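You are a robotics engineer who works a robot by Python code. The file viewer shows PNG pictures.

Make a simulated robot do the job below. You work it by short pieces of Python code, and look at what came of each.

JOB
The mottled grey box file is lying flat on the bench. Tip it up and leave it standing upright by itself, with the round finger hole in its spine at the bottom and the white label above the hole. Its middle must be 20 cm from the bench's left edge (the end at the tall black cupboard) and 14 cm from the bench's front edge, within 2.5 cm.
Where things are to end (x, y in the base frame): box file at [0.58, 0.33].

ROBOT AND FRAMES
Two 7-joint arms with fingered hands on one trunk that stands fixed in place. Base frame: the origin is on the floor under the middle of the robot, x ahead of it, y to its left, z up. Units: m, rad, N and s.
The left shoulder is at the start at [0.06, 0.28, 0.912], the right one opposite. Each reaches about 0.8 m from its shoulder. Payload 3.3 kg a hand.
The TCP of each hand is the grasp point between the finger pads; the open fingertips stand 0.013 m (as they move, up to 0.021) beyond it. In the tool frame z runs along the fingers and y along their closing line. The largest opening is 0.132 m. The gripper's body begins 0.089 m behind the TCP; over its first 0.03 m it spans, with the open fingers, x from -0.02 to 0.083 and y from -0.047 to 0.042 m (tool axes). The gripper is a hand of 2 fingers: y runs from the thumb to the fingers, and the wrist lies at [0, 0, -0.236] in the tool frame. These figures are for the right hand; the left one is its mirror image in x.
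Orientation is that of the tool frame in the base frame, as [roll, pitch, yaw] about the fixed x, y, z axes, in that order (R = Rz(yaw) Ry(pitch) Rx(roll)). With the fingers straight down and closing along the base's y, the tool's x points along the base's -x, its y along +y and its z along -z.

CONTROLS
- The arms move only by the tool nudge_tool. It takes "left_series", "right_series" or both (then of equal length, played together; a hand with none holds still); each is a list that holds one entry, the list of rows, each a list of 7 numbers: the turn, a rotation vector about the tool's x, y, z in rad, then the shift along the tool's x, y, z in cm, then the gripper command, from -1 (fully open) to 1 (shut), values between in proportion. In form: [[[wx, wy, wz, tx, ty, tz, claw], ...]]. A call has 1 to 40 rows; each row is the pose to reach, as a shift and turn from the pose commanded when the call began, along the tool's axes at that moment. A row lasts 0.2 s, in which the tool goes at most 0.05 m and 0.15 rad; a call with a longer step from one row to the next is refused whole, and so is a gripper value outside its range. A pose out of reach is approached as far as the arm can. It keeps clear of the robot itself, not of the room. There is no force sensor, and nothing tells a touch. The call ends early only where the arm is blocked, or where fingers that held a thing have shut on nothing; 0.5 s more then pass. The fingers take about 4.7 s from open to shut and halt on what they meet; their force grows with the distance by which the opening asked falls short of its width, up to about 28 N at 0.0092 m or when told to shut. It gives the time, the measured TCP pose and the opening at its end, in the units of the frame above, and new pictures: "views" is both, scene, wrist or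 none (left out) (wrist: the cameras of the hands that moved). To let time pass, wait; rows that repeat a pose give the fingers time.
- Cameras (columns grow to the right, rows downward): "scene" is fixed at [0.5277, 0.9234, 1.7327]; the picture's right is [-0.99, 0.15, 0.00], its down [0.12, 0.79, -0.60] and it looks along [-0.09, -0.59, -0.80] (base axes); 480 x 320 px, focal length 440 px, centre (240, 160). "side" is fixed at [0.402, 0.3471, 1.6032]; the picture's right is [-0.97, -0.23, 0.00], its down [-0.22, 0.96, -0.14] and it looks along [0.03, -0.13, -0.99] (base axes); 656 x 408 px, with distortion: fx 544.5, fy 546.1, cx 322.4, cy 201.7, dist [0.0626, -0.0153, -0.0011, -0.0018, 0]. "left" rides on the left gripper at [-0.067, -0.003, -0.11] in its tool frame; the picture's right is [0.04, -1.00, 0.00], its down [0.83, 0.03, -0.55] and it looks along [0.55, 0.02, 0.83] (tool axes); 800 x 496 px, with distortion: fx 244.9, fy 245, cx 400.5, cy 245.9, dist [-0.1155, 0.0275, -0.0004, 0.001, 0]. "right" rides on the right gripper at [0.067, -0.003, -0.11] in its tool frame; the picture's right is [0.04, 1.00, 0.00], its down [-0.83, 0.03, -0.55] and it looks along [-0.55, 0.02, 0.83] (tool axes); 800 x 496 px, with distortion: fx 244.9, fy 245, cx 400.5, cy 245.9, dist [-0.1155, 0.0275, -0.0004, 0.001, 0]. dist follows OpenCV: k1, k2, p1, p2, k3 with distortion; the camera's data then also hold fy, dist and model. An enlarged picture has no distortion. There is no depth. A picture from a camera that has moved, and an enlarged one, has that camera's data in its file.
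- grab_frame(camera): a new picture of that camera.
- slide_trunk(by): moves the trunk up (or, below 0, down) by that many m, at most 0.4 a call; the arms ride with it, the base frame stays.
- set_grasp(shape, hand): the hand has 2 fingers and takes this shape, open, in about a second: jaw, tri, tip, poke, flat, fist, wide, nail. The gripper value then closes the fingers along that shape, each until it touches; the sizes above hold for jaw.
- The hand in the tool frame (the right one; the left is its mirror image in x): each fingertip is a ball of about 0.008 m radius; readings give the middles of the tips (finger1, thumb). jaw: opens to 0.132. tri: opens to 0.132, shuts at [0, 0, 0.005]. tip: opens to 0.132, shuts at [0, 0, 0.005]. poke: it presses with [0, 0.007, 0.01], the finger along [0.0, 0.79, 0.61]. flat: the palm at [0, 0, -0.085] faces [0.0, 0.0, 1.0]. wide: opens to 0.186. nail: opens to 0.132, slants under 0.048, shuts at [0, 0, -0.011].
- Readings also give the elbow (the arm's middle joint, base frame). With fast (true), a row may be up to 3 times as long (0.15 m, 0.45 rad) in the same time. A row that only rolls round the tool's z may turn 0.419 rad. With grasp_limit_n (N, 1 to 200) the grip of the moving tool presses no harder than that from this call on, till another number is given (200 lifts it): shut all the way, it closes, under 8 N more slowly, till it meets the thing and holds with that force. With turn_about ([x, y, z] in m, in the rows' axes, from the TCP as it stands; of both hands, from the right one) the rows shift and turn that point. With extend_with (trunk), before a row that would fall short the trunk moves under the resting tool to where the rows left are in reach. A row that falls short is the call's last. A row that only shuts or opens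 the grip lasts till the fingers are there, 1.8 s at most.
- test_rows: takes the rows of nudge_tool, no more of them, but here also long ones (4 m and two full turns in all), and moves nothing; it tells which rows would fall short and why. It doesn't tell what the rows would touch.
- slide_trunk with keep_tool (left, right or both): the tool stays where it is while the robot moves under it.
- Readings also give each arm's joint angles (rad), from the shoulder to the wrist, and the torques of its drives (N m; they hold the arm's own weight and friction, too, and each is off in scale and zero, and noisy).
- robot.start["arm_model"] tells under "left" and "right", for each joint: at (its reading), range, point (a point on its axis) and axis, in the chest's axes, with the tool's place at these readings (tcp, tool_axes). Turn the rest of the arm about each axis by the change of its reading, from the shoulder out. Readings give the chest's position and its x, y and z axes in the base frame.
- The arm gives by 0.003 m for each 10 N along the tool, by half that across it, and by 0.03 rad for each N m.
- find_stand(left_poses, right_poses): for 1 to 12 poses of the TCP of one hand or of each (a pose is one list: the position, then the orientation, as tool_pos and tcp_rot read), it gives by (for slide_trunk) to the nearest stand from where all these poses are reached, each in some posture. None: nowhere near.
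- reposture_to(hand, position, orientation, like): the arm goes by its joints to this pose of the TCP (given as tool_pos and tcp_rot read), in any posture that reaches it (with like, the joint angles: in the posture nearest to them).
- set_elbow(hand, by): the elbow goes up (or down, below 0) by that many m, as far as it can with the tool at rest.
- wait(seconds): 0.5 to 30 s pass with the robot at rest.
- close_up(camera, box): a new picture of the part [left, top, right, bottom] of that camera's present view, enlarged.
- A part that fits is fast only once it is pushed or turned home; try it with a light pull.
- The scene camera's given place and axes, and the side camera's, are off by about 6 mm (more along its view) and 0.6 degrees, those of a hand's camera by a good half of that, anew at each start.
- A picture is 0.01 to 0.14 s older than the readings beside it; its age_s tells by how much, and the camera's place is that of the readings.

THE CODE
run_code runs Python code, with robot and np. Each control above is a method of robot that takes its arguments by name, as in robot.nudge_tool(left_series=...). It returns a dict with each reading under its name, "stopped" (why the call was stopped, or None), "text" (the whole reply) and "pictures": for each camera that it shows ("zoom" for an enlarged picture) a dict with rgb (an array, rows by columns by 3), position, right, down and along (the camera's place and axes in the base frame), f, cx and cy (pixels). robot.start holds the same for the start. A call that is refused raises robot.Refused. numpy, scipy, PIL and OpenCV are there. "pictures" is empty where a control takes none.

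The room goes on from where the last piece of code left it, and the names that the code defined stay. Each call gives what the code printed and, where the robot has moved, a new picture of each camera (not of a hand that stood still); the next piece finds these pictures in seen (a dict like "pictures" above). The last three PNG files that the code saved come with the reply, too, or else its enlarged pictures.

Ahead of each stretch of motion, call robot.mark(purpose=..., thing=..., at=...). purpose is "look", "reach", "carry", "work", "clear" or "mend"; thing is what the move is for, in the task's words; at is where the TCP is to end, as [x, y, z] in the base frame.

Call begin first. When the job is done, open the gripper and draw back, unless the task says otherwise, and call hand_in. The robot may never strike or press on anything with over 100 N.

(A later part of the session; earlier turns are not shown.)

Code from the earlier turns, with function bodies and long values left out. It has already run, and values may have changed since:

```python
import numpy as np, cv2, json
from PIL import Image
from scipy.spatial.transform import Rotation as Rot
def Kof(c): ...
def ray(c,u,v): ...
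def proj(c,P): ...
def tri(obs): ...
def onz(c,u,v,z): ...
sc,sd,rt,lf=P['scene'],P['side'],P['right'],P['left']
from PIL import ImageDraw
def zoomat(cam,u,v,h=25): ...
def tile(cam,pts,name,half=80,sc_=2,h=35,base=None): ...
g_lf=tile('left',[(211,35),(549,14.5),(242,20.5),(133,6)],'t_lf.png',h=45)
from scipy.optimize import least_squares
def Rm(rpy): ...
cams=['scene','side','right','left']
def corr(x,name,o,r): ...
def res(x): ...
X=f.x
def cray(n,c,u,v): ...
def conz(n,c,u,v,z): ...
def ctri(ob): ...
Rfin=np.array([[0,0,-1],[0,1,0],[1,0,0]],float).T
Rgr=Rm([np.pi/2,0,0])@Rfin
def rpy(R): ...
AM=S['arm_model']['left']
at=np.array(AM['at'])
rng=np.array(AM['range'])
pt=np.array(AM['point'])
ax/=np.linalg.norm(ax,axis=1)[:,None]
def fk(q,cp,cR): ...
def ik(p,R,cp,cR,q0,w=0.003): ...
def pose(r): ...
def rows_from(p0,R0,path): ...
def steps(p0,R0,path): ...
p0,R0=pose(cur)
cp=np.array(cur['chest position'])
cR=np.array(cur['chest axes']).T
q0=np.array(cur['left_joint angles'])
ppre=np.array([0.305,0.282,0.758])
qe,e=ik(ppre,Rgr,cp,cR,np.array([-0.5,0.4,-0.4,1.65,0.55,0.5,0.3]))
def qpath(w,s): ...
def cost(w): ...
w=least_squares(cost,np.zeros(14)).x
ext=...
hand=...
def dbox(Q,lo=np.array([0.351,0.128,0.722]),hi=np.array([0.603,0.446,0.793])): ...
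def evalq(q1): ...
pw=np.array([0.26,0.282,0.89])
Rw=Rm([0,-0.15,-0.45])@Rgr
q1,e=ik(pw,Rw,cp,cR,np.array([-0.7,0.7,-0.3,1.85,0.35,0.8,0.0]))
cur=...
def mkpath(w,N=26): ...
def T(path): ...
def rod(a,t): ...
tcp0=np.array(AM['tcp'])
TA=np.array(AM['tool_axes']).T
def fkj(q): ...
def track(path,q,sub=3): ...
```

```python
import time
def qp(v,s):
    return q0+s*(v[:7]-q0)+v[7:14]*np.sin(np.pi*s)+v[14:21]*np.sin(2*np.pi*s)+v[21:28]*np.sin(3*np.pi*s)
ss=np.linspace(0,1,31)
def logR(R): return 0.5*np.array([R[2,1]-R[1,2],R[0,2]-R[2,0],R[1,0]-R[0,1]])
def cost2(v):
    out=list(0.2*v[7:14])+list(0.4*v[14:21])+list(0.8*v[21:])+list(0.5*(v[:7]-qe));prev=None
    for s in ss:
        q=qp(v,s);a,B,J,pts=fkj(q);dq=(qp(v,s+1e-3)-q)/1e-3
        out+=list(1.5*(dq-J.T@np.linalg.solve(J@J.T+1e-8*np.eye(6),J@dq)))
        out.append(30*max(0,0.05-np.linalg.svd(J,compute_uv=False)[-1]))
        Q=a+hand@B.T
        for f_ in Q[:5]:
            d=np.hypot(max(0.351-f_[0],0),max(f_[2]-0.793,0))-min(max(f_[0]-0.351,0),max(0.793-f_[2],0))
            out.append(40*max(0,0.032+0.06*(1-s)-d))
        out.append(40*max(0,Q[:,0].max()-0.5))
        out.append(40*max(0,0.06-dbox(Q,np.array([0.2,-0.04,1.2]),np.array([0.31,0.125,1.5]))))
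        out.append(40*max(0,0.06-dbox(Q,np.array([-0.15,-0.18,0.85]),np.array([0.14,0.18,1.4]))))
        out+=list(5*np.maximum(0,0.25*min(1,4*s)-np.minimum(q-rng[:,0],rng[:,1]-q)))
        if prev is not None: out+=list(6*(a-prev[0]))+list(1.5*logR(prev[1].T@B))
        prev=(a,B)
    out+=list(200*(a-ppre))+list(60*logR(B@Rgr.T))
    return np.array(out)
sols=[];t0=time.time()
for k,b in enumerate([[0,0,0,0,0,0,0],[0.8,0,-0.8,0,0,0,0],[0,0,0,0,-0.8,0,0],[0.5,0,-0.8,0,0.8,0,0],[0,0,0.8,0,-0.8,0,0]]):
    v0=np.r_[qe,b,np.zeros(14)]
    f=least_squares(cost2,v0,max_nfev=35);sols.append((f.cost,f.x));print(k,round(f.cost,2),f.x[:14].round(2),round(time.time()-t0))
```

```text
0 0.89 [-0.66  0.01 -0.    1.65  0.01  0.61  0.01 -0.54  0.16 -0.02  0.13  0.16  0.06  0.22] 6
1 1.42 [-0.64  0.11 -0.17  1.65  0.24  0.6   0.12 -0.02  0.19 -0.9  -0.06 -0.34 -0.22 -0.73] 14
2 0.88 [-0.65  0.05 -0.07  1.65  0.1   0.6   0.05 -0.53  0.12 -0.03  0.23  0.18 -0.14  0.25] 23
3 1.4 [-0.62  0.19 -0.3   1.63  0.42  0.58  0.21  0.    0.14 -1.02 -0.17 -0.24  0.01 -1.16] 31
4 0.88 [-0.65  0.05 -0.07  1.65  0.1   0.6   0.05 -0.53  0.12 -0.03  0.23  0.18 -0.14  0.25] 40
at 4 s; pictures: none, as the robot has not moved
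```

```python
def mk2(v,N=28):
    sg=np.linspace(0,1,301);F=[fkj(qp(v,s)) for s in sg]
    L=np.r_[0,np.cumsum([max(np.linalg.norm(F[i+1][0]-F[i][0])/0.04,np.linalg.norm(logR(F[i][1].T@F[i+1][1]))/0.14) for i in range(300)])]
    path=[]
    wts=np.minimum(1,np.minimum(np.arange(1,N+1),np.arange(N,0,-1))/3);cw=np.cumsum(wts)/wts.sum()
    for c in cw:
        s=np.interp(c*L[-1],L,sg);a,B,_,_=fkj(qp(v,s));a=a+(1-s)*(p0-F[0][0])+s*(ppre-F[-1][0])
        path.append((a,Rot.from_matrix(B).as_matrix(),-1))
    path[-1]=(ppre,Rgr,-1)
    return path,L[-1]
tail=ext[26:]
for k in (2,1,3):
    path,L=mk2(sols[k][1]);print(k,L,steps(p0,R0,path));Q=track(path,q0)
    for (a,B,g),q in list(zip(path,Q))[1::2]: print(a.round(3),B[:,2].round(2),q.round(2),round(dbox(a+hand@B.T),3),fkj(q)[3][3].round(2))
    print(T(path));print(T(path+tail))
```

```text
2 30.291930138799525 [0.0273 0.1631]
[0.23  0.263 1.137] [-0.04 -0.11 -0.99] [-0.02  2.46  0.8   2.25 -1.01  1.1  -1.55] 0.348 [0.06 0.45 1.42]
[0.243 0.252 1.108] [-0.12 -0.32 -0.94] [-0.16  2.29  0.74  2.24 -0.93  1.03 -1.33] 0.314 [0.09 0.49 1.38]
[0.254 0.238 1.079] [-0.16 -0.52 -0.84] [-0.31  2.12  0.69  2.23 -0.83  0.96 -1.13] 0.288 [0.1  0.52 1.33]
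[0.264 0.222 1.051] [-0.16 -0.7  -0.7 ] [-0.46  1.96  0.65  2.22 -0.7   0.87 -0.96] 0.269 [0.11 0.54 1.28]
[0.273 0.21  1.027] [-0.1  -0.84 -0.54] [-0.62  1.81  0.59  2.22 -0.54  0.79 -0.82] 0.222 [0.1  0.56 1.23]
[0.28  0.208 1.005] [ 0.02 -0.93 -0.37] [-0.76  1.66  0.52  2.21 -0.39  0.73 -0.71] 0.181 [0.07 0.57 1.19]
[0.283 0.219 0.982] [ 0.17 -0.96 -0.23] [-0.86  1.5   0.42  2.19 -0.25  0.7  -0.6 ] 0.158 [0.04 0.57 1.15]
[0.28  0.237 0.958] [ 0.33 -0.94 -0.11] [-0.91  1.34  0.29  2.16 -0.12  0.71 -0.5 ] 0.142 [-0.01  0.57  1.12]
[0.272 0.253 0.931] [ 0.5  -0.87 -0.01] [-0.91  1.15  0.15  2.11 -0.05  0.72 -0.39] 0.098 [-0.05  0.55  1.09]
[0.265 0.264 0.904] [ 0.66 -0.75  0.07] [-0.89  0.93  0.03  2.04 -0.01  0.75 -0.28] 0.062 [-0.09  0.51  1.05]
[0.266 0.27  0.872] [ 0.8  -0.58  0.12] [-0.84  0.69 -0.06  1.95  0.02  0.75 -0.17] 0.043 [-0.13  0.46  1.01]
[0.279 0.275 0.834] [ 0.92 -0.36  0.13] [-0.77  0.44 -0.11  1.84  0.07  0.72 -0.06] 0.041 [-0.15  0.4   0.97]
[0.298 0.283 0.785] [ 0.99 -0.12  0.06] [-0.69  0.19 -0.12  1.71  0.13  0.65  0.04] 0.039 [-0.14  0.33  0.94]
[0.305 0.282 0.758] [1. 0. 0.] [-0.65  0.08 -0.11  1.65  0.16  0.6   0.08] 0.057 [-0.13  0.3   0.93]
left hand would fall short: row 21, 22, 23, 24, 25, 26, 27, 28 (row 21: joint 4 at its end (1 is at the shoulder); short by 0.008 m and 3.019 rad; another posture of the arm reaches the last pose; with extend_with the robot looks for a place from which the rows are in reach)
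left hand would fall short: row 21, 22, 23, 24, 25, 26, 27, 28, 29, 30, 31, 32, 33, 34 (row 21: joint 4 at its end (1 is at the shoulder); short by 0.008 m and 3.019 rad; another posture of the arm reaches the last pose; with extend_with the robot looks for a place from which the rows are in reach)
1 34.982275923294715 [0.0537 0.1884]
[0.238 0.308 1.12 ] [-0.08 -0.11 -0.99] [-0.01  2.43  0.62  2.22 -1.12  1.06 -1.88] 0.326 [0.06 0.46 1.41]
[0.223 0.375 1.038] [-0.24 -0.26 -0.94] [-0.11  2.22  0.28  2.15 -1.22  0.94 -2.21] 0.256 [0.08 0.51 1.35]
[0.167 0.41  0.955] [-0.39 -0.38 -0.84] [-0.19  2.02 -0.02  2.08 -1.28  0.82 -2.41] 0.219 [0.08 0.54 1.29]
[0.103 0.401 0.876] [-0.45 -0.54 -0.71] [-0.22  1.78 -0.29  2.   -1.25  0.71 -2.37] 0.175 [0.07 0.57 1.22]
[0.108 0.365 0.83 ] [-0.35 -0.67 -0.66] [-0.21  1.62 -0.42  1.94 -1.1   0.66 -2.03] 0.172 [0.05 0.57 1.18]
[0.148 0.334 0.811] [-0.19 -0.76 -0.62] [-0.22  1.53 -0.43  1.9  -0.92  0.66 -1.62] 0.125 [0.05 0.57 1.15]
[0.191 0.31  0.804] [-0.02 -0.83 -0.56] [-0.28  1.46 -0.4   1.87 -0.72  0.67 -1.23] 0.078 [0.04 0.57 1.13]
[0.22  0.292 0.799] [ 0.15 -0.88 -0.46] [-0.4   1.35 -0.33  1.83 -0.55  0.68 -0.89] 0.054 [0.02 0.56 1.1 ]
[0.228 0.275 0.785] [ 0.33 -0.88 -0.34] [-0.56  1.17 -0.25  1.79 -0.4   0.69 -0.66] 0.059 [-0.02  0.55  1.06]
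[0.235 0.262 0.771] [ 0.56 -0.8  -0.22] [-0.66  0.92 -0.19  1.75 -0.28  0.68 -0.51] 0.068 [-0.07  0.51  1.02]
[0.255 0.26  0.765] [ 0.77 -0.63 -0.12] [-0.7   0.66 -0.14  1.72 -0.18  0.66 -0.36] 0.068 [-0.11  0.46  0.99]
[0.28  0.267 0.763] [ 0.92 -0.4  -0.04] [-0.7   0.4  -0.09  1.69 -0.09  0.64 -0.21] 0.062 [-0.13  0.39  0.96]
[0.299 0.277 0.761] [ 0.99 -0.13 -0.  ] [-0.67  0.14 -0.04  1.66 -0.01  0.62 -0.06] 0.057 [-0.14  0.32  0.94]
[0.305 0.282 0.758] [1. 0. 0.] [-0.66  0.01 -0.02  1.65  0.02  0.61  0.02] 0.057 [-0.14  0.28  0.93]
left hand would fall short: row 21, 22, 23, 24, 25, 26, 27, 28 (row 21: the arm would meet the robot's body; short by 0.004 m and 2.548 rad; another posture of the arm reaches the last pose; with extend_with the robot looks for a place from which the rows are in reach)
left hand would fall short: row 21, 22, 23, 24, 25, 26, 27, 28, 29, 30, 31, 32, 33, 34 (row 21: the arm would meet the robot's body; short by 0.004 m and 2.548 rad; another posture of the arm reaches the last pose; with extend_with the robot looks for a place from which the rows are in reach)
3 34.65489660279942 [0.0532 0.1866]
[0.235 0.31  1.121] [-0.09 -0.13 -0.99] [-0.    2.42  0.61  2.21 -1.13  1.08 -1.94] 0.326 [0.06 0.46 1.41]
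[0.215 0.374 1.041] [-0.27 -0.32 -0.91] [-0.09  2.2   0.23  2.12 -1.24  0.99 -2.38] 0.253 [0.07 0.51 1.35]
[0.155 0.403 0.959] [-0.4  -0.5  -0.76] [-0.15  1.98 -0.11  2.02 -1.29  0.92 -2.69] 0.221 [0.07 0.55 1.28]
[0.1   0.387 0.882] [-0.4  -0.71 -0.58] [-0.15  1.74 -0.45  1.88 -1.22  0.89 -2.72] 0.173 [0.06 0.57 1.21]
[0.118 0.359 0.837] [-0.24 -0.83 -0.51] [-0.13  1.6  -0.62  1.79 -0.97  0.91 -2.36] 0.158 [0.05 0.57 1.17]
[0.164 0.338 0.815] [-0.05 -0.89 -0.46] [-0.17  1.52 -0.65  1.74 -0.67  0.93 -1.89] 0.12 [0.04 0.57 1.14]
[0.201 0.318 0.806] [ 0.13 -0.92 -0.38] [-0.3   1.44 -0.6   1.72 -0.37  0.91 -1.42] 0.069 [0.03 0.57 1.12]
[0.217 0.295 0.797] [ 0.3  -0.91 -0.29] [-0.47  1.32 -0.5   1.73 -0.15  0.86 -1.05] 0.052 [0.01 0.56 1.09]
[0.224 0.278 0.787] [ 0.49 -0.85 -0.2 ] [-0.63  1.14 -0.41  1.75 -0.01  0.79 -0.78] 0.056 [-0.03  0.54  1.06]
[0.235 0.272 0.778] [ 0.68 -0.72 -0.14] [-0.72  0.92 -0.34  1.75  0.08  0.73 -0.57] 0.063 [-0.08  0.51  1.03]
[0.253 0.275 0.771] [ 0.84 -0.53 -0.09] [-0.74  0.69 -0.28  1.73  0.14  0.68 -0.37] 0.064 [-0.11  0.46  0.99]
[0.275 0.28  0.765] [ 0.95 -0.32 -0.04] [-0.72  0.46 -0.23  1.7   0.19  0.64 -0.17] 0.064 [-0.13  0.4   0.97]
[0.296 0.283 0.761] [ 0.99 -0.1  -0.  ] [-0.67  0.23 -0.19  1.67  0.22  0.61  0.02] 0.06 [-0.14  0.34  0.94]
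[0.305 0.282 0.758] [1. 0. 0.] [-0.64  0.11 -0.17  1.65  0.24  0.6   0.12] 0.057 [-0.13  0.31  0.93]
left hand would fall short: row 21, 22, 23, 24, 25, 26, 27, 28 (row 21: the arm would meet the robot's body; short by 0.004 m and 2.531 rad; another posture of the arm reaches the last pose; with extend_with the robot looks for a place from which the rows are in reach)
left hand would fall short: row 21, 22, 23, 24, 25, 26, 27, 28, 29, 30, 31, 32, 33, 34 (row 21: the arm would meet the robot's body; short by 0.004 m and 2.531 rad; another posture of the arm reaches the last pose; with extend_with the robot looks for a place from which the rows are in reach)
at 4 s; pictures: scene, side
```

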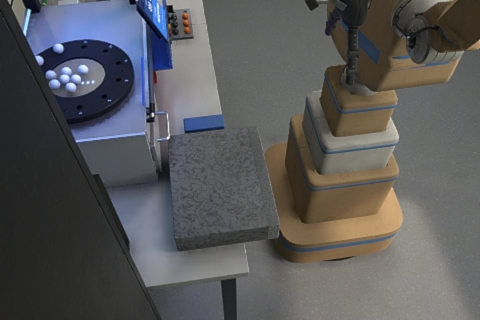

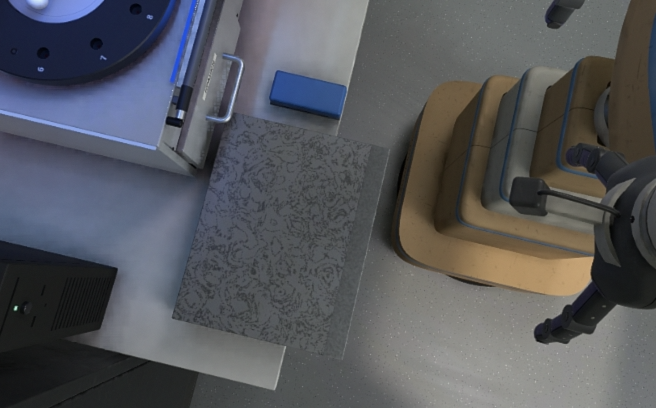

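```python
pA,_=mk2(sols[2][1]);pB,_=mk2(sols[1][1]);pC=mkpath(w)
for pth,i in ((pA,20),(pB,20),(pC,18)):
    rr=np.array(rows_from(p0,R0,pth))[i-2:i+2];print(rr[:,:6].round(2),np.linalg.norm(rr[:,:3],axis=1))
    print([Rot.from_matrix(x[1]).as_quat().round(2) for x in pth[i-1:i+1]])
def Ts(path):
    t=T(path);return t[t.find('(row'):t.find('; another')] if '(row' in t else t
t0=time.time()
print(Ts(pA[:20]),time.time()-t0)
a,B,_=pA[19]
for nm,(p,R) in {'down':(a+[0,0,-0.15],B),'fwd':(a+[0.12,0,0],B),'left':(a+[0,0.1,0],B),'right':(a+[0,-0.1,0],B),'yaw':(a,Rm([0,0,0.5])@B),'yaw+left':(a+[0.06,0.15,0],Rm([0,0,0.6])@B),'roll':(a,B@Rm([0,0,0.6])),'roll-':(a,B@Rm([0,0,-0.6])),'direct':(ppre,Rgr)}.items():
    print(nm,Ts(pA[:20]+[(p,R,-1)]))
for n in (12,14,16,18): print(n,Ts(pA[:n]+[(ppre,Rgr,-1)]))
```

```text
[[ 1.48  1.5  -2.02 -4.59 -0.85 23.36]
 [ 1.56  1.62 -2.1  -4.29 -0.39 24.77]
 [-1.55 -1.64  2.04 -4.2  -0.06 26.27]
 [-1.49 -1.59  1.89 -4.38  0.18 27.9 ]] [2.9188 3.0786 3.0457 2.8876]
[array([ 0.68, -0.03,  0.51,  0.53]), array([0.67, 0.05, 0.51, 0.54])]
[[ 1.08  1.32 -2.23 -0.75  0.02 37.42]
 [ 1.21  1.43 -2.34 -1.28 -0.5  38.04]
 [-1.33 -1.5   2.38 -2.16 -0.75 38.43]
 [-1.32 -1.44  2.19 -3.3  -0.74 38.65]] [2.8101 2.9926 3.1108 2.9336]
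[array([ 0.78, -0.07,  0.4 ,  0.48]), array([0.76, 0.02, 0.43, 0.48])]
[[ 1.54  1.67 -1.89 -2.31 -0.03 27.16]
 [ 1.65  1.75 -2.   -2.82  0.12 28.97]
 [-1.6  -1.66  1.91 -3.5   0.31 30.68]
 [-1.54 -1.57  1.81 -4.28  0.53 32.27]] [2.9537 3.1241 2.9965 2.8414]
[array([ 0.64, -0.01,  0.53,  0.56]), array([0.64, 0.07, 0.53, 0.55])]
every row is in reach 0.19009804725646973
down every row is in reach
fwd every row is in reach
left every row is in reach
right every row is in reach
yaw (row 21: the arm would meet the other arm; short by 0.0 m and 2.583 rad
yaw+left (row 21: joint 3, 4 at its end (1 is at the shoulder); short by 0.053 m and 1.955 rad
roll every row is in reach
roll- (row 21: joint 4 at its end (1 is at the shoulder); short by 0.0 m and 3.054 rad
direct (row 21: joint 3, 5 at its end (1 is at the shoulder); short by 0.042 m and 1.414 rad
12 (row 13: joint 1, 2 at its end (1 is at the shoulder); short by 0.138 m and 2.059 rad
14 (row 15: joint 1, 2 at its end (1 is at the shoulder); short by 0.117 m and 2.094 rad
16 (row 17: joint 1, 2 at its end (1 is at the shoulder); short by 0.097 m and 2.129 rad
18 (row 19: the arm would meet the robot's body; short by 0.053 m and 1.449 rad
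at 4 s; pictures: scene, side
```

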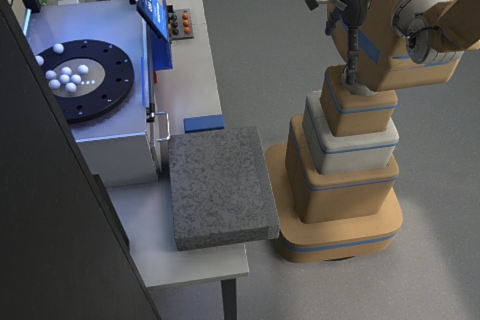

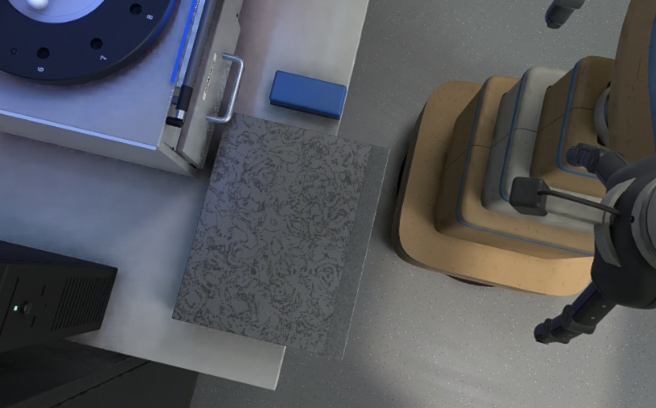

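```python
def rows_from(p0,R0,path):
    out=[];prev=np.zeros(3)
    for p,R,g in path:
        v=Rot.from_matrix(R0.T@R).as_rotvec();n=np.linalg.norm(v)
        if n>1e-6:
            v2=v*(n-2*np.pi)/n
            if np.linalg.norm(v2-prev)<np.linalg.norm(v-prev): v=v2
        prev=v
        out.append([float(x) for x in np.r_[v,100*R0.T@(np.array(p)-p0),g]])
    return out
pA,_=mk2(sols[2][1],N=33)
print(steps(p0,R0,pA),np.linalg.norm(np.diff(np.array(rows_from(p0,R0,pA))[:,:3],axis=0),axis=1).max())
print(Ts(pA));print(Ts(pA+tail));print(Ts(pC+tail))
```

```text
[0.0231 0.1368] 0.14949837931546744
every row is in reach
every row is in reach
every row is in reach
at 4 s; pictures: scene, side
```

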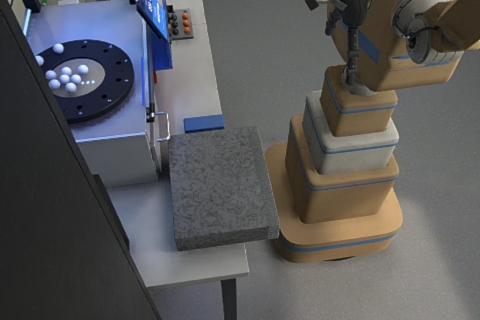

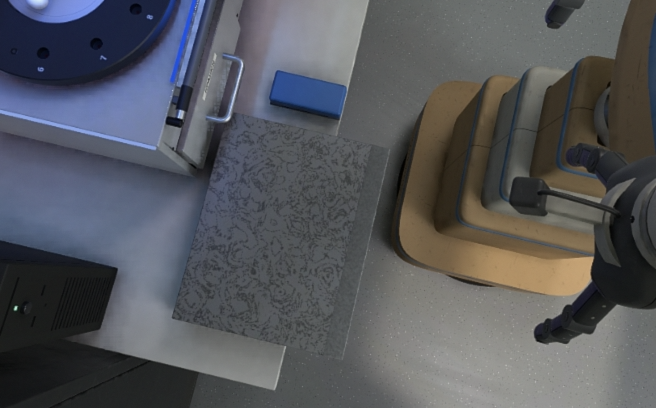

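```python
pA,_=mk2(sols[2][1],N=35)
robot.mark(purpose="reach",thing="box file",at=[0.41,0.282,0.758])
cur=robot.nudge_tool(left_series=[rows_from(p0,R0,pA)])
print(cur['text'])
```

```text
time_s: 11.6
left_tool_pos: [0.3015, 0.281, 0.7608]
left_tcp_rot: [1.567, -0.002, 1.569]
left_finger_gap: 0.1318
left_shape: jaw
left_fingertips: [[0.0002, 0.0734, 0.0051], [-0.0003, -0.0752, 0.0049]]
left_joint angles: [-0.675, 0.031, -0.042, 1.684, 0.061, 0.599, 0.028]
left_joint torques: [-2.75, 0.47, -0.66, 5.01, 0.06, 0.69, 0.03]
left_elbow: [-0.1419, 0.2885, 0.9385]
right_tool_pos: [0.2818, 0.0404, 1.221]
right_tcp_rot: [-3.141, 0.001, -3.141]
right_finger_gap: 0.132
right_shape: jaw
right_fingertips: [[-0.0004, 0.0741, 0.0056], [0.0002, -0.0738, 0.0047]]
right_joint angles: [2.679, -0.323, -2.328, 0.927, 1.115, 1.742, -2.752]
right_joint torques: [10.22, 9.57, 1.17, -2.8, 0.01, 0.08, 0.0]
right_elbow: [0.1711, -0.1665, 1.4026]
left joints allow a turn about the tool's z of: [3.491, -1.745]
trunk travel left (down, up): [-0.457, 0.304]
chest position: [0.0101, 0.0015, 1.1739]
chest axes: [[0.9995, 0.0, -0.0326], [0.0, 1.0, -0.0012], [0.0326, 0.0012, 0.9995]]
at 12 s; pictures: scene, left, side
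```

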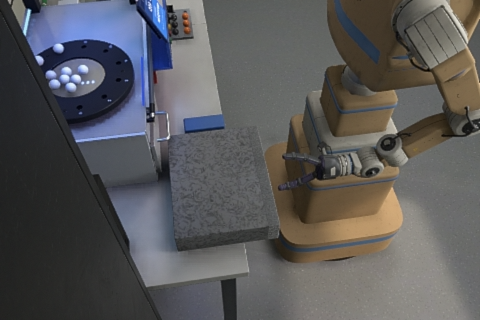

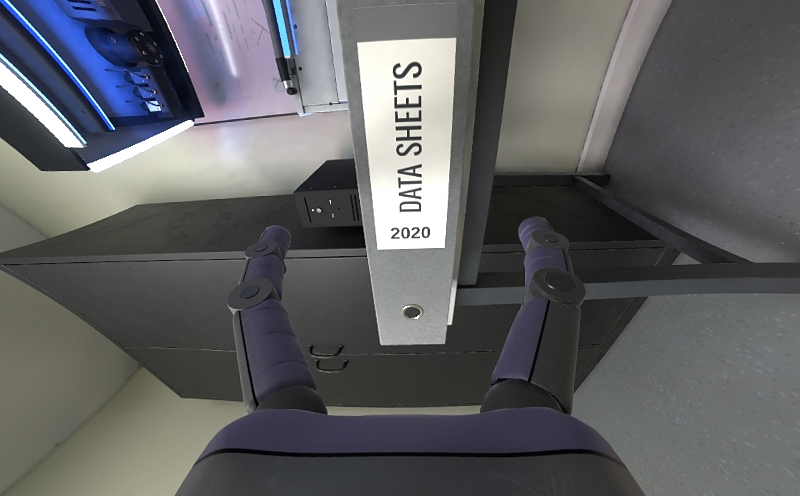

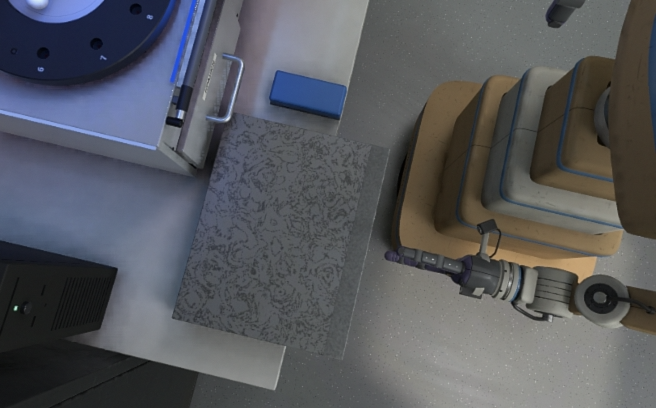

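```python
L1=seen['left']
def onx(c,u,v,x):
    o,r=ray(c,u,v);return o+r*(x-o[0])/r[0]
for uv in [(380,345),(445,344),(367,250),(455,250),(348,100),(469,100),(412,312)]: print(uv,onx(L1,*uv,0.351))
print('bench corner', onx(L1,452,324,0.438),onx(L1,448,324,0.438))
print(tri([(L1,412,312),g_lf(805,166)]),tri([(L1,445,344),g_lf(155,161)]),tri([(L1,380,345),g_lf(1103,162)]))
Dd,Hh,Tt=0.2523,0.3173,0.0711
def corners(c,R): return np.array([c+R@(np.array([i,j,k])-0.5)*1 if False else c+R@((np.array([i,j,k])-0.5)*[Dd,Hh,Tt]) for i in (0,1) for j in (0,1) for k in (0,1)])
EDG=[(a,b) for a in range(8) for b in range(a+1,8) if bin(a^b).count('1')==1]
def ccam(n,c):
    if n not in('scene','side'): return c
    i=cams.index(n);k=X[18+6*i:24+6*i];Rr=Rot.from_rotvec(k[3:]);d=dict(c)
    d['position']=np.array(c['position'])+k[:3]
    for a in('right','down','along'): d[a]=Rr.apply(np.array(c[a]))
    return d
def overlay(n,c,C,name,s=2):
    im=Image.fromarray(c['rgb']);im=im.resize((im.width*s,im.height*s),Image.LANCZOS);d=ImageDraw.Draw(im);c=ccam(n,c)
    for a,b in EDG:
        for q in proj(c,np.linspace(C[a],C[b],25)):
            x,y=(q+0.5)*s
            if abs(x)<5000 and abs(y)<5000: d.ellipse([x-1,y-1,x+1,y+1],fill='red')
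    im.save(name)
c0=np.array([0.3509+Dd/2,0.1283+Hh/2,0.7222+Tt/2])
overlay('left',L1,corners(c0,np.eye(3)),'o.png')
```

```text
(380, 345) [0.351  0.4472 0.7918]
(445, 344) [0.351  0.4483 0.7214]
(367, 250) [0.351  0.322  0.7906]
(455, 250) [0.351  0.3247 0.7216]
(348, 100) [0.351  0.2177 0.7902]
(469, 100) [0.351  0.2204 0.7208]
(412, 312) [0.351  0.3949 0.7564]
bench corner [0.438  0.5247 0.6932] [0.438  0.5244 0.6994]
(array([0.3474, 0.3917, 0.7566]), [0.0006, 0.0006]) (array([0.3479, 0.4442, 0.7221]), [0.0003, 0.0003]) (array([0.3486, 0.445 , 0.7916]), [0.0008, 0.0008])
at 12 s; pictures: o.png
```

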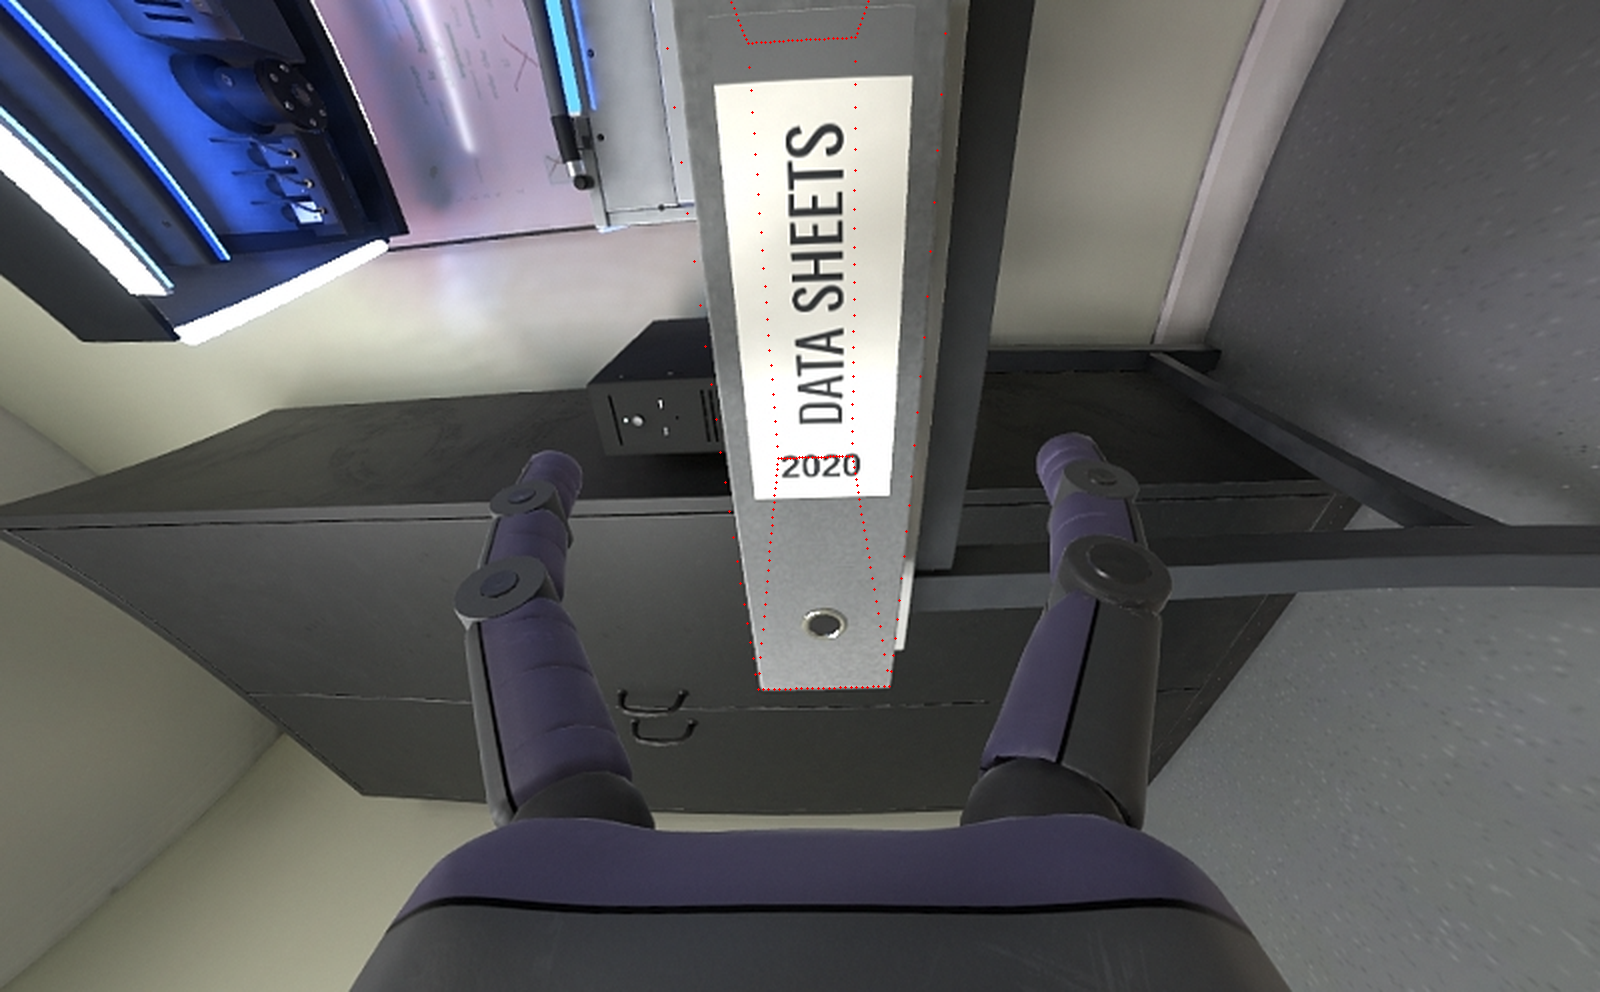

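```python
p1,R1=pose(cur)
def intool(c,u,v,xt):
    o,r=ray(c,u,v);o=R1.T@(o-p1);r=R1.T@r;return o+r*(xt-o[0])/r[0]
for nm,uv,xt in [('mid joint',(250,291),-0.014),('dist joint',(261,248),-0.012),('tip',(276,237),0),('base',(292,408),0),('inner prox1',(284,306),0),('inner prox2',(300,340),0),('inner prox3',(315,385),0),('palm',(400,415),-0.01),('T mid',(559,282),-0.014),('T dist',(550,238),-0.012),('T in1',(523,305),0),('T in2',(506,342),0),('T in3',(492,380),0)]:
    print(nm,intool(L1,*uv,xt))
z=robot.close_up(camera='scene',box=[260,135,365,205])['pictures']['zoom']
Image.fromarray(z['rgb']).resize((960,640),Image.LANCZOS).save('f.png')
```

```text
mid joint [-0.014   0.0503 -0.0531]
dist joint [-0.012   0.0613 -0.0244]
tip [0.     0.0713 0.0049]
base [ 0.      0.0298 -0.0825]
inner prox1 [ 0.      0.0456 -0.0466]
inner prox2 [ 0.      0.0343 -0.0615]
inner prox3 [ 0.      0.0253 -0.0762]
palm [-0.01    0.0014 -0.0875]
T mid [-0.014  -0.0492 -0.0531]
T dist [-0.012  -0.0618 -0.0241]
T in1 [ 0.     -0.0424 -0.0493]
T in2 [ 0.    -0.031 -0.064]
T in3 [ 0.     -0.0232 -0.0758]
at 12 s; pictures: f.png
```

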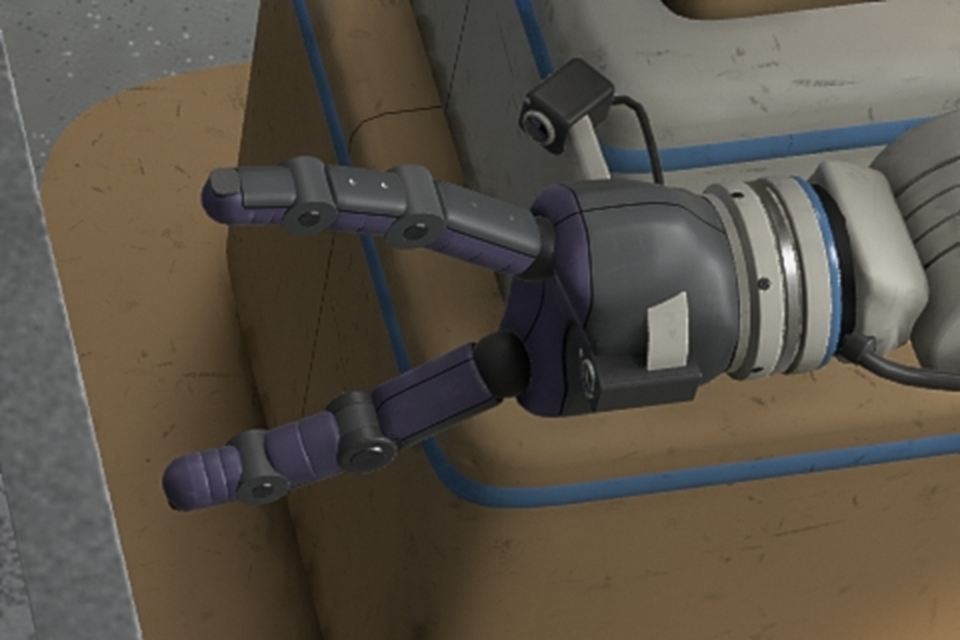

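```python
def sm(t): return 3*t*t-2*t**3
def go(path,base=None,**kw):
    global cur
    pb,Rb=base if base is not None else pose(cur)
    cur=robot.nudge_tool(left_series=[rows_from(pb,Rb,path)],**kw)
    print('stopped:',cur['stopped'])
    print('\n'.join(l for l in cur['text'].split('\n') if not l.startswith(('right','chest a','trunk'))))
pg=np.array([0.386,0.281,0.757])
N=6
go([(p1+(pg-p1)*np.array([sm(i/N),sm(i/N),min(1,2*i/N)]),Rgr,-1+0.48*i/N) for i in range(1,N+1)])
z=robot.close_up(camera='scene',box=[230,135,335,205])['pictures']['zoom']
Image.fromarray(z['rgb']).resize((960,640),Image.LANCZOS).save('f.png')
```

```text
stopped: None
time_s: 13.3
left_tool_pos: [0.3871, 0.2809, 0.7567]
left_tcp_rot: [1.576, -0.003, 1.57]
left_finger_gap: 0.1026
left_shape: jaw
left_fingertips: [[0.0004, 0.058, 0.0051], [0.0001, -0.0593, 0.0057]]
left_joint angles: [-0.438, 0.03, -0.042, 1.588, 0.054, 0.447, 0.028]
left_joint torques: [0.31, -0.2, -0.56, 5.61, 0.08, 0.61, 0.03]
left_elbow: [-0.0804, 0.2867, 0.9037]
left joints allow a turn about the tool's z of: [3.491, -1.745]
chest position: [0.0106, 0.0015, 1.1739]
at 13 s; pictures: scene, left, side, f.png
```

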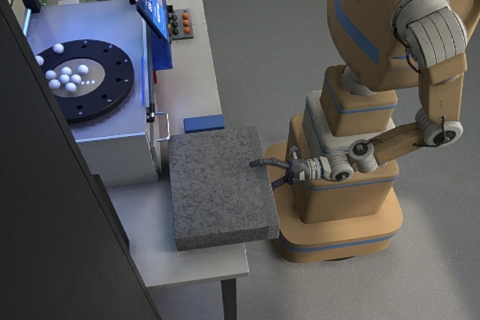

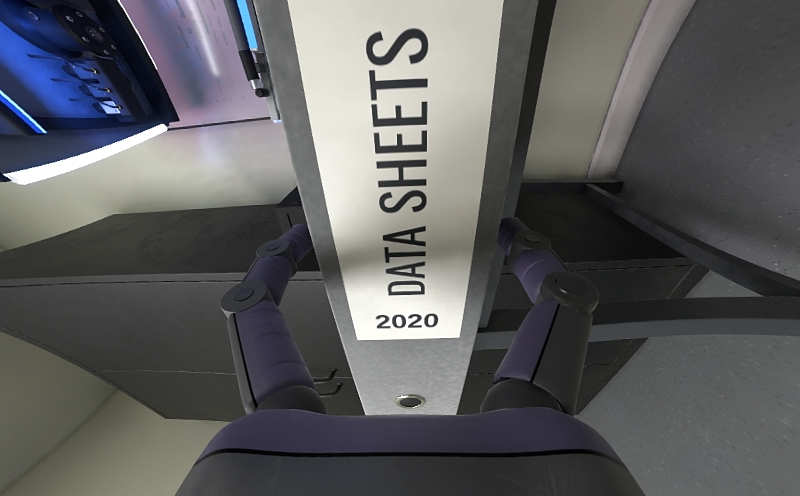

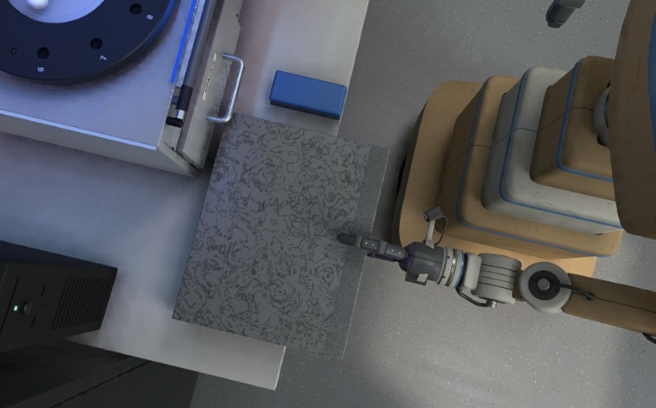

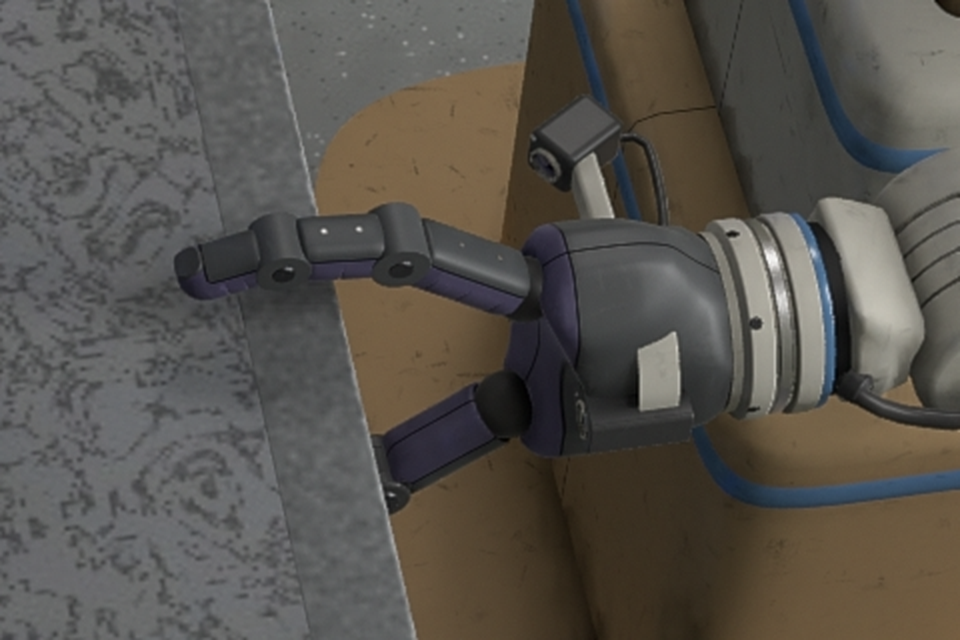

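```python
L2=seen['left'];p1,R1=pose(cur)
for nm,uv,xt in [('mid joint',(243,295),-0.014),('dist joint',(272,246),-0.012),('inner prox1',(279,310),0),('inner prox2',(296,343),0),('inner prox3',(313,386),0),('T mid',(573,286),-0.014),('T dist',(534,238),-0.012),('T in1',(533,307),0),('T in2',(513,343),0),('T in3',(494,380),0)]:
    print(nm,intool(L2,*uv,xt))
for a,b in [((378,249),(357,340)),((444,248),(460,337)),((412,312),(409,401))]:
    print(tri([(L1,*a),(L2,*b)]))
for uv in [(277,100),(521,100),(340,335),(477,335)]: print(onx(L2,*uv,0.350))
```

```text
mid joint [-0.014   0.0505 -0.0574]
dist joint [-0.012   0.0554 -0.0259]
inner prox1 [ 0.      0.0456 -0.051 ]
inner prox2 [ 0.      0.0342 -0.065 ]
inner prox3 [ 0.      0.0248 -0.0787]
T mid [-0.014  -0.053  -0.0577]
T dist [-0.012  -0.0552 -0.0265]
T in1 [ 0.     -0.046  -0.0529]
T in2 [ 0.     -0.0335 -0.0669]
T in3 [ 0.     -0.0243 -0.078 ]
(array([0.3533, 0.3229, 0.7821]), [0.0001, 0.0001])
(array([0.354 , 0.3244, 0.7293]), [0.0006, 0.0006])
(array([0.3543, 0.3986, 0.7565]), [0.0002, 0.0002])
[0.35   0.215  0.7884]
[0.35   0.2179 0.7225]
[0.35   0.3141 0.7886]
[0.35   0.3177 0.7217]
at 13 s; pictures: none, as the robot has not moved
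```

```python
pg=np.array([0.4135,0.281,0.7565])
go([(p1+(pg-p1)*s,Rgr,g) for s,g in ((0.35,-0.5),(0.8,-0.45),(1,-0.4),(1,1))])
z=robot.close_up(camera='scene',box=[220,135,325,205])['pictures']['zoom']
Image.fromarray(z['rgb']).resize((960,640),Image.LANCZOS).save('f.png')
```

```text
stopped: None
time_s: 16.0
left_tool_pos: [0.4146, 0.282, 0.7559]
left_tcp_rot: [1.568, 0.001, 1.569]
left_finger_gap: 0.0645
left_shape: jaw
left_fingertips: [[0.0003, 0.0399, 0.0047], [-0.0003, -0.0417, 0.0041]]
left_joint angles: [-0.354, 0.028, -0.042, 1.531, 0.051, 0.429, 0.031]
left_joint torques: [1.51, -0.02, -0.64, 4.65, 0.04, 0.61, 0.03]
left_elbow: [-0.0574, 0.2869, 0.8961]
left joints allow a turn about the tool's z of: [3.665, -1.745]
chest position: [0.0089, 0.0023, 1.1752]
at 16 s; pictures: scene, left, side, f.png
```

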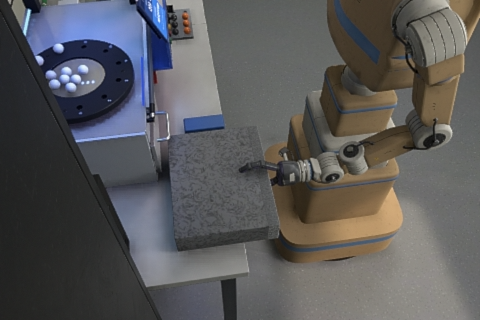

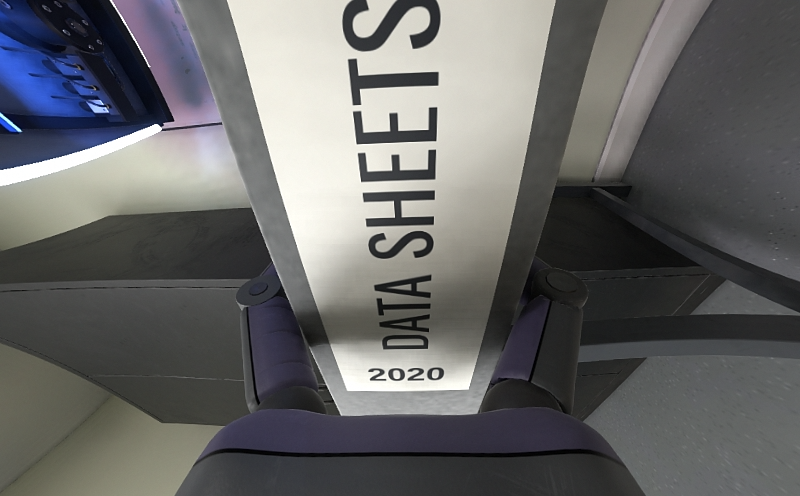

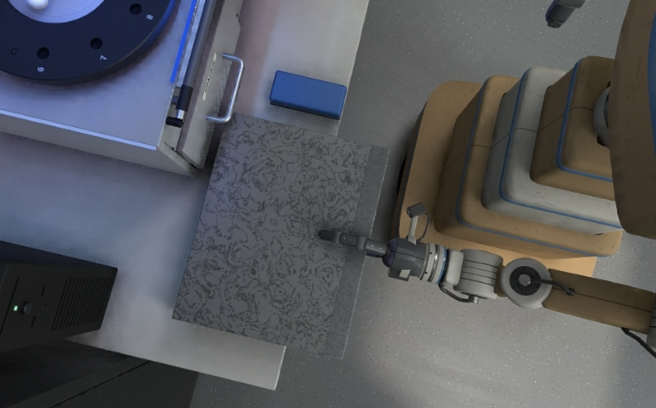

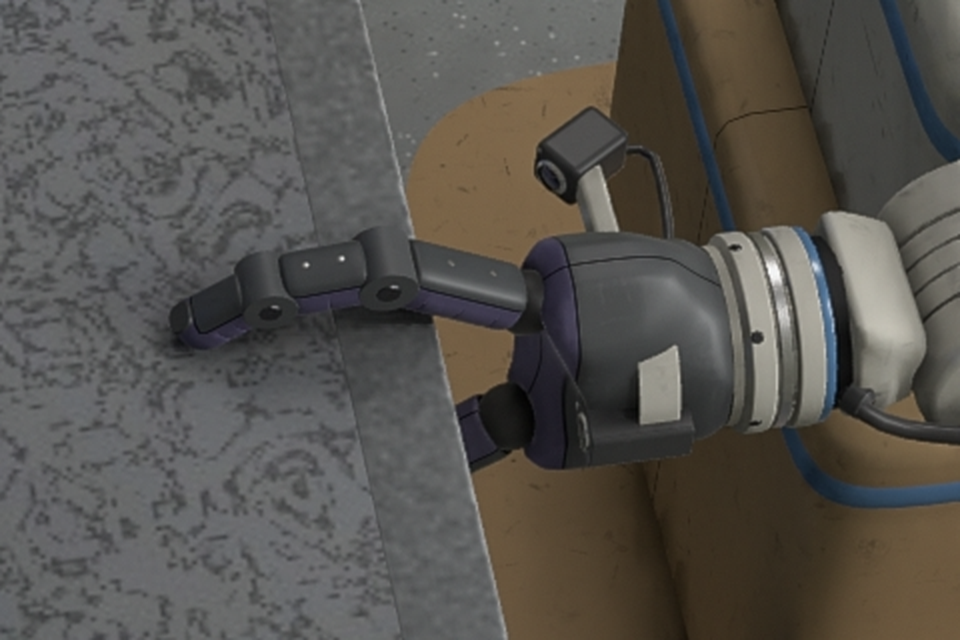

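```python
L3=seen['left'];pG,RG=pose(cur);tq0=np.array(cur['left_joint torques'])
rel=np.array([0,0.4456-pG[1],-0.0345]);E0=pG+rel
def tip(th,dE):
    Rx=Rm([-th,0,0]);return (E0+np.array(dE)-Rx@rel,Rx@Rgr,1)
path=[tip(0,[-d,0,0]) for d in (0.004,0.012,0.020)]
angs=[0.3,2.5,6.5,12,18,24,30,36,42,47,50]
for a in angs: path.append(tip(np.radians(a),[-0.025,0,0.005*min(1,a/40)]))
print(steps(pG,RG,path),path[-1][0])
print(robot.test_rows(left_series=[rows_from(pG,RG,path+[tip(np.radians(75),[0.02,-0.10,0.008]),tip(np.pi/2,[0.1,-0.152,0.0])])])['text'])
robot.mark(purpose="carry",thing="box file",at=[0.515,0.328,0.886])
go(path)
```

```text
[0.0182 0.1047] [0.3896 0.3669 0.8739]
every row is in reach
left fingertips at the last pose, as now bent (base frame): [[0.518, 0.368, 0.885], [0.517, 0.286, 0.885]]
stopped: None
time_s: 19.3
left_tool_pos: [0.3883, 0.3655, 0.8735]
left_tcp_rot: [1.58, 0.868, 1.58]
left_finger_gap: 0.0644
left_shape: jaw
left_fingertips: [[-0.0004, 0.0385, 0.005], [-0.0003, -0.0417, 0.0041]]
left_joint angles: [-0.565, 0.11, 0.276, 2.077, -0.164, 0.091, 1.096]
left_joint torques: [1.82, 2.55, 1.82, 9.37, 1.08, 2.29, 0.19]
left_elbow: [-0.1138, 0.3199, 0.9223]
left joints allow a turn about the tool's z of: [4.189, -1.92]
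chest position: [0.0089, 0.002, 1.1747]
at 19 s; pictures: scene, left, side
```

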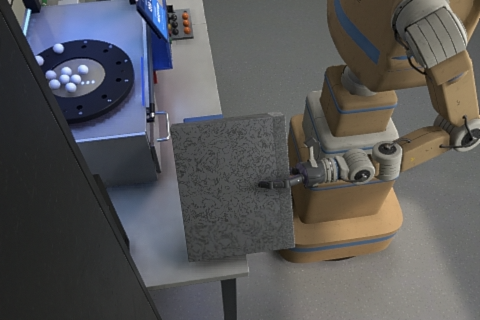

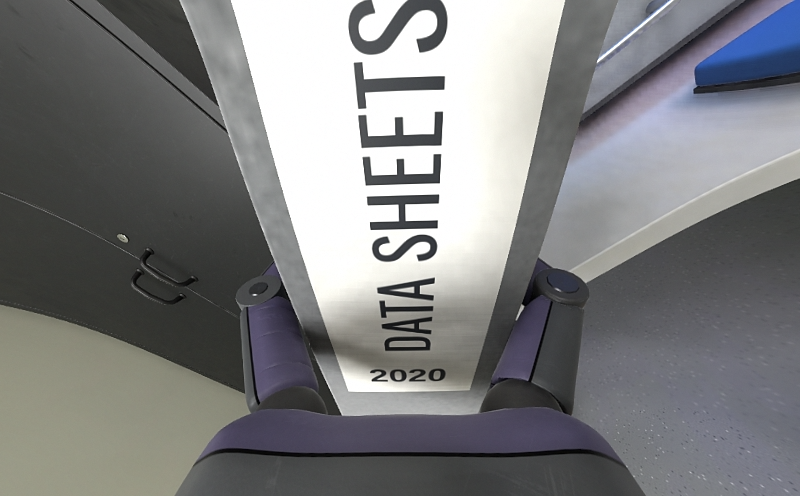

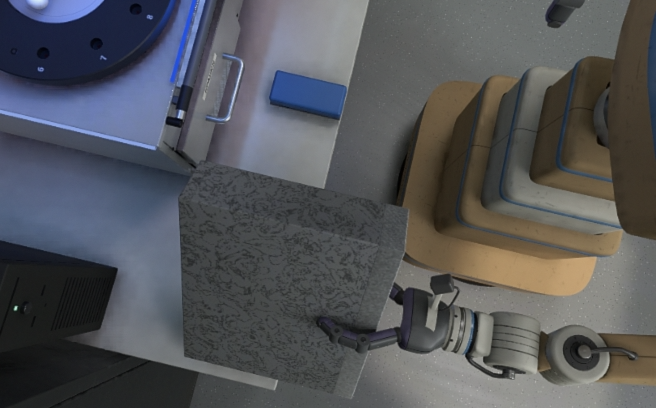

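```python
def predicted():
    p,R=pose(cur);Rr=R@RG.T;return p+Rr@(c0-pG),Rr
cb,Rb=predicted();C=corners(cb,Rb);print(C)
V=dict(seen)
ids_sc=[1,3,5,7,0,4,6,2];ids_sd=[0,1,3,4,5,7]
g1=tile('scene',[tuple(proj(ccam('scene',sc),C[i])[0]) for i in ids_sc],'t1.png',h=30)
g2=tile('side',[tuple(proj(ccam('side',sd),C[i])[0]) for i in ids_sd],'t2.png',h=50)
```

```text
[[0.3256 0.2403 0.9695]
 [0.326  0.2945 1.0155]
 [0.3232 0.4456 0.7276]
 [0.3235 0.4998 0.7736]
 [0.5779 0.2406 0.9671]
 [0.5783 0.2948 1.0132]
 [0.5755 0.4459 0.7252]
 [0.5758 0.5001 0.7713]]
at 19 s; pictures: t1.png, t2.png
```

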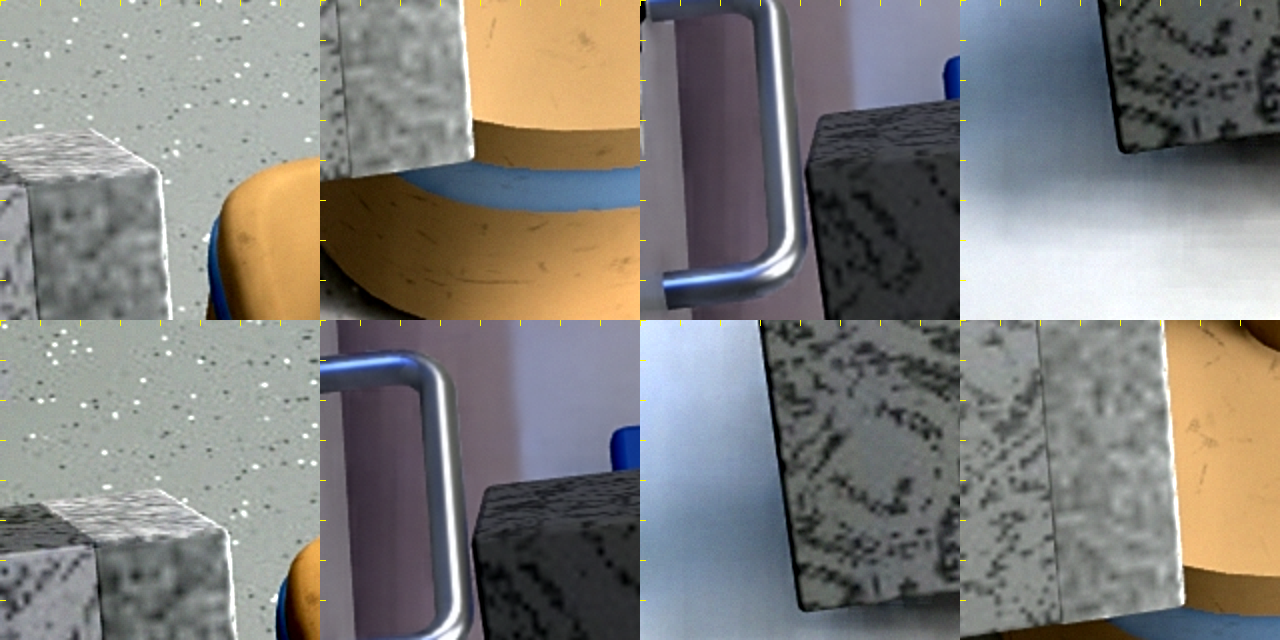

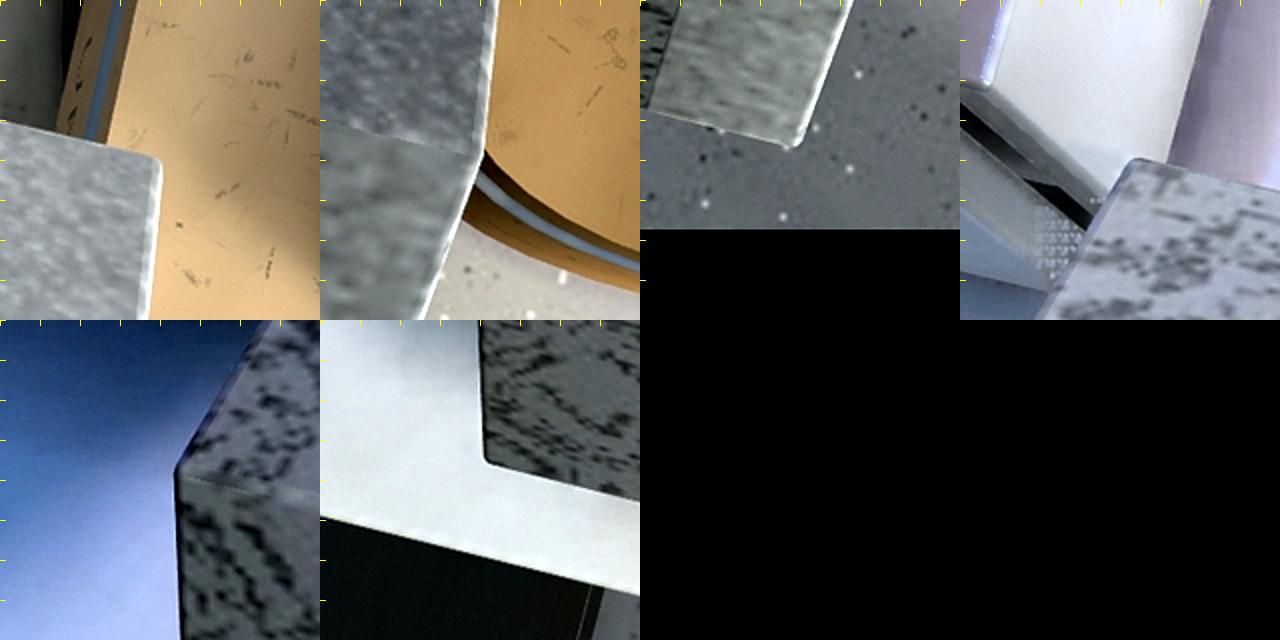

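```python
def fitbox(ob,cb,Rb):
    def rr(x):
        C=corners(cb+x[:3],Rot.from_rotvec(x[3:]).as_matrix()@Rb);out=[]
        for n,i,o_ in ob:
            o,r=cray(n,*o_);out+=list(np.cross(r,C[i]-o))
        return np.array(out)
    f=least_squares(rr,np.zeros(6));print('d',f.x,'res',np.abs(f.fun).max())
    return cb+f.x[:3],Rot.from_rotvec(f.x[3:]).as_matrix()@Rb
cf,Rf=fitbox([('scene',1,g1(161,168)),('scene',3,g1(474,160)),('scene',5,g1(805,168)),('scene',7,g1(1120,155)),('scene',0,g1(161,489)),('scene',4,g1(485,487)),
 ('side',0,g2(164,158)),('side',1,g2(483,158)),('side',3,g2(800,149)),('side',4,g2(1132,155)),('side',5,g2(174,472)),('side',7,g2(484,461))],cb,Rb)
print(corners(cf,Rf))
```

```text
d [-0.0001 -0.0018 -0.0037 -0.0036 -0.0003 -0.0039] res 0.0006486079546209889
[[0.325  0.2393 0.9661]
 [0.3256 0.2937 1.012 ]
 [0.3234 0.4438 0.7235]
 [0.324  0.4981 0.7693]
 [0.5773 0.2386 0.9639]
 [0.5779 0.293  1.0097]
 [0.5757 0.4431 0.7213]
 [0.5763 0.4975 0.7671]]
at 19 s; pictures: none, as the robot has not moved
```

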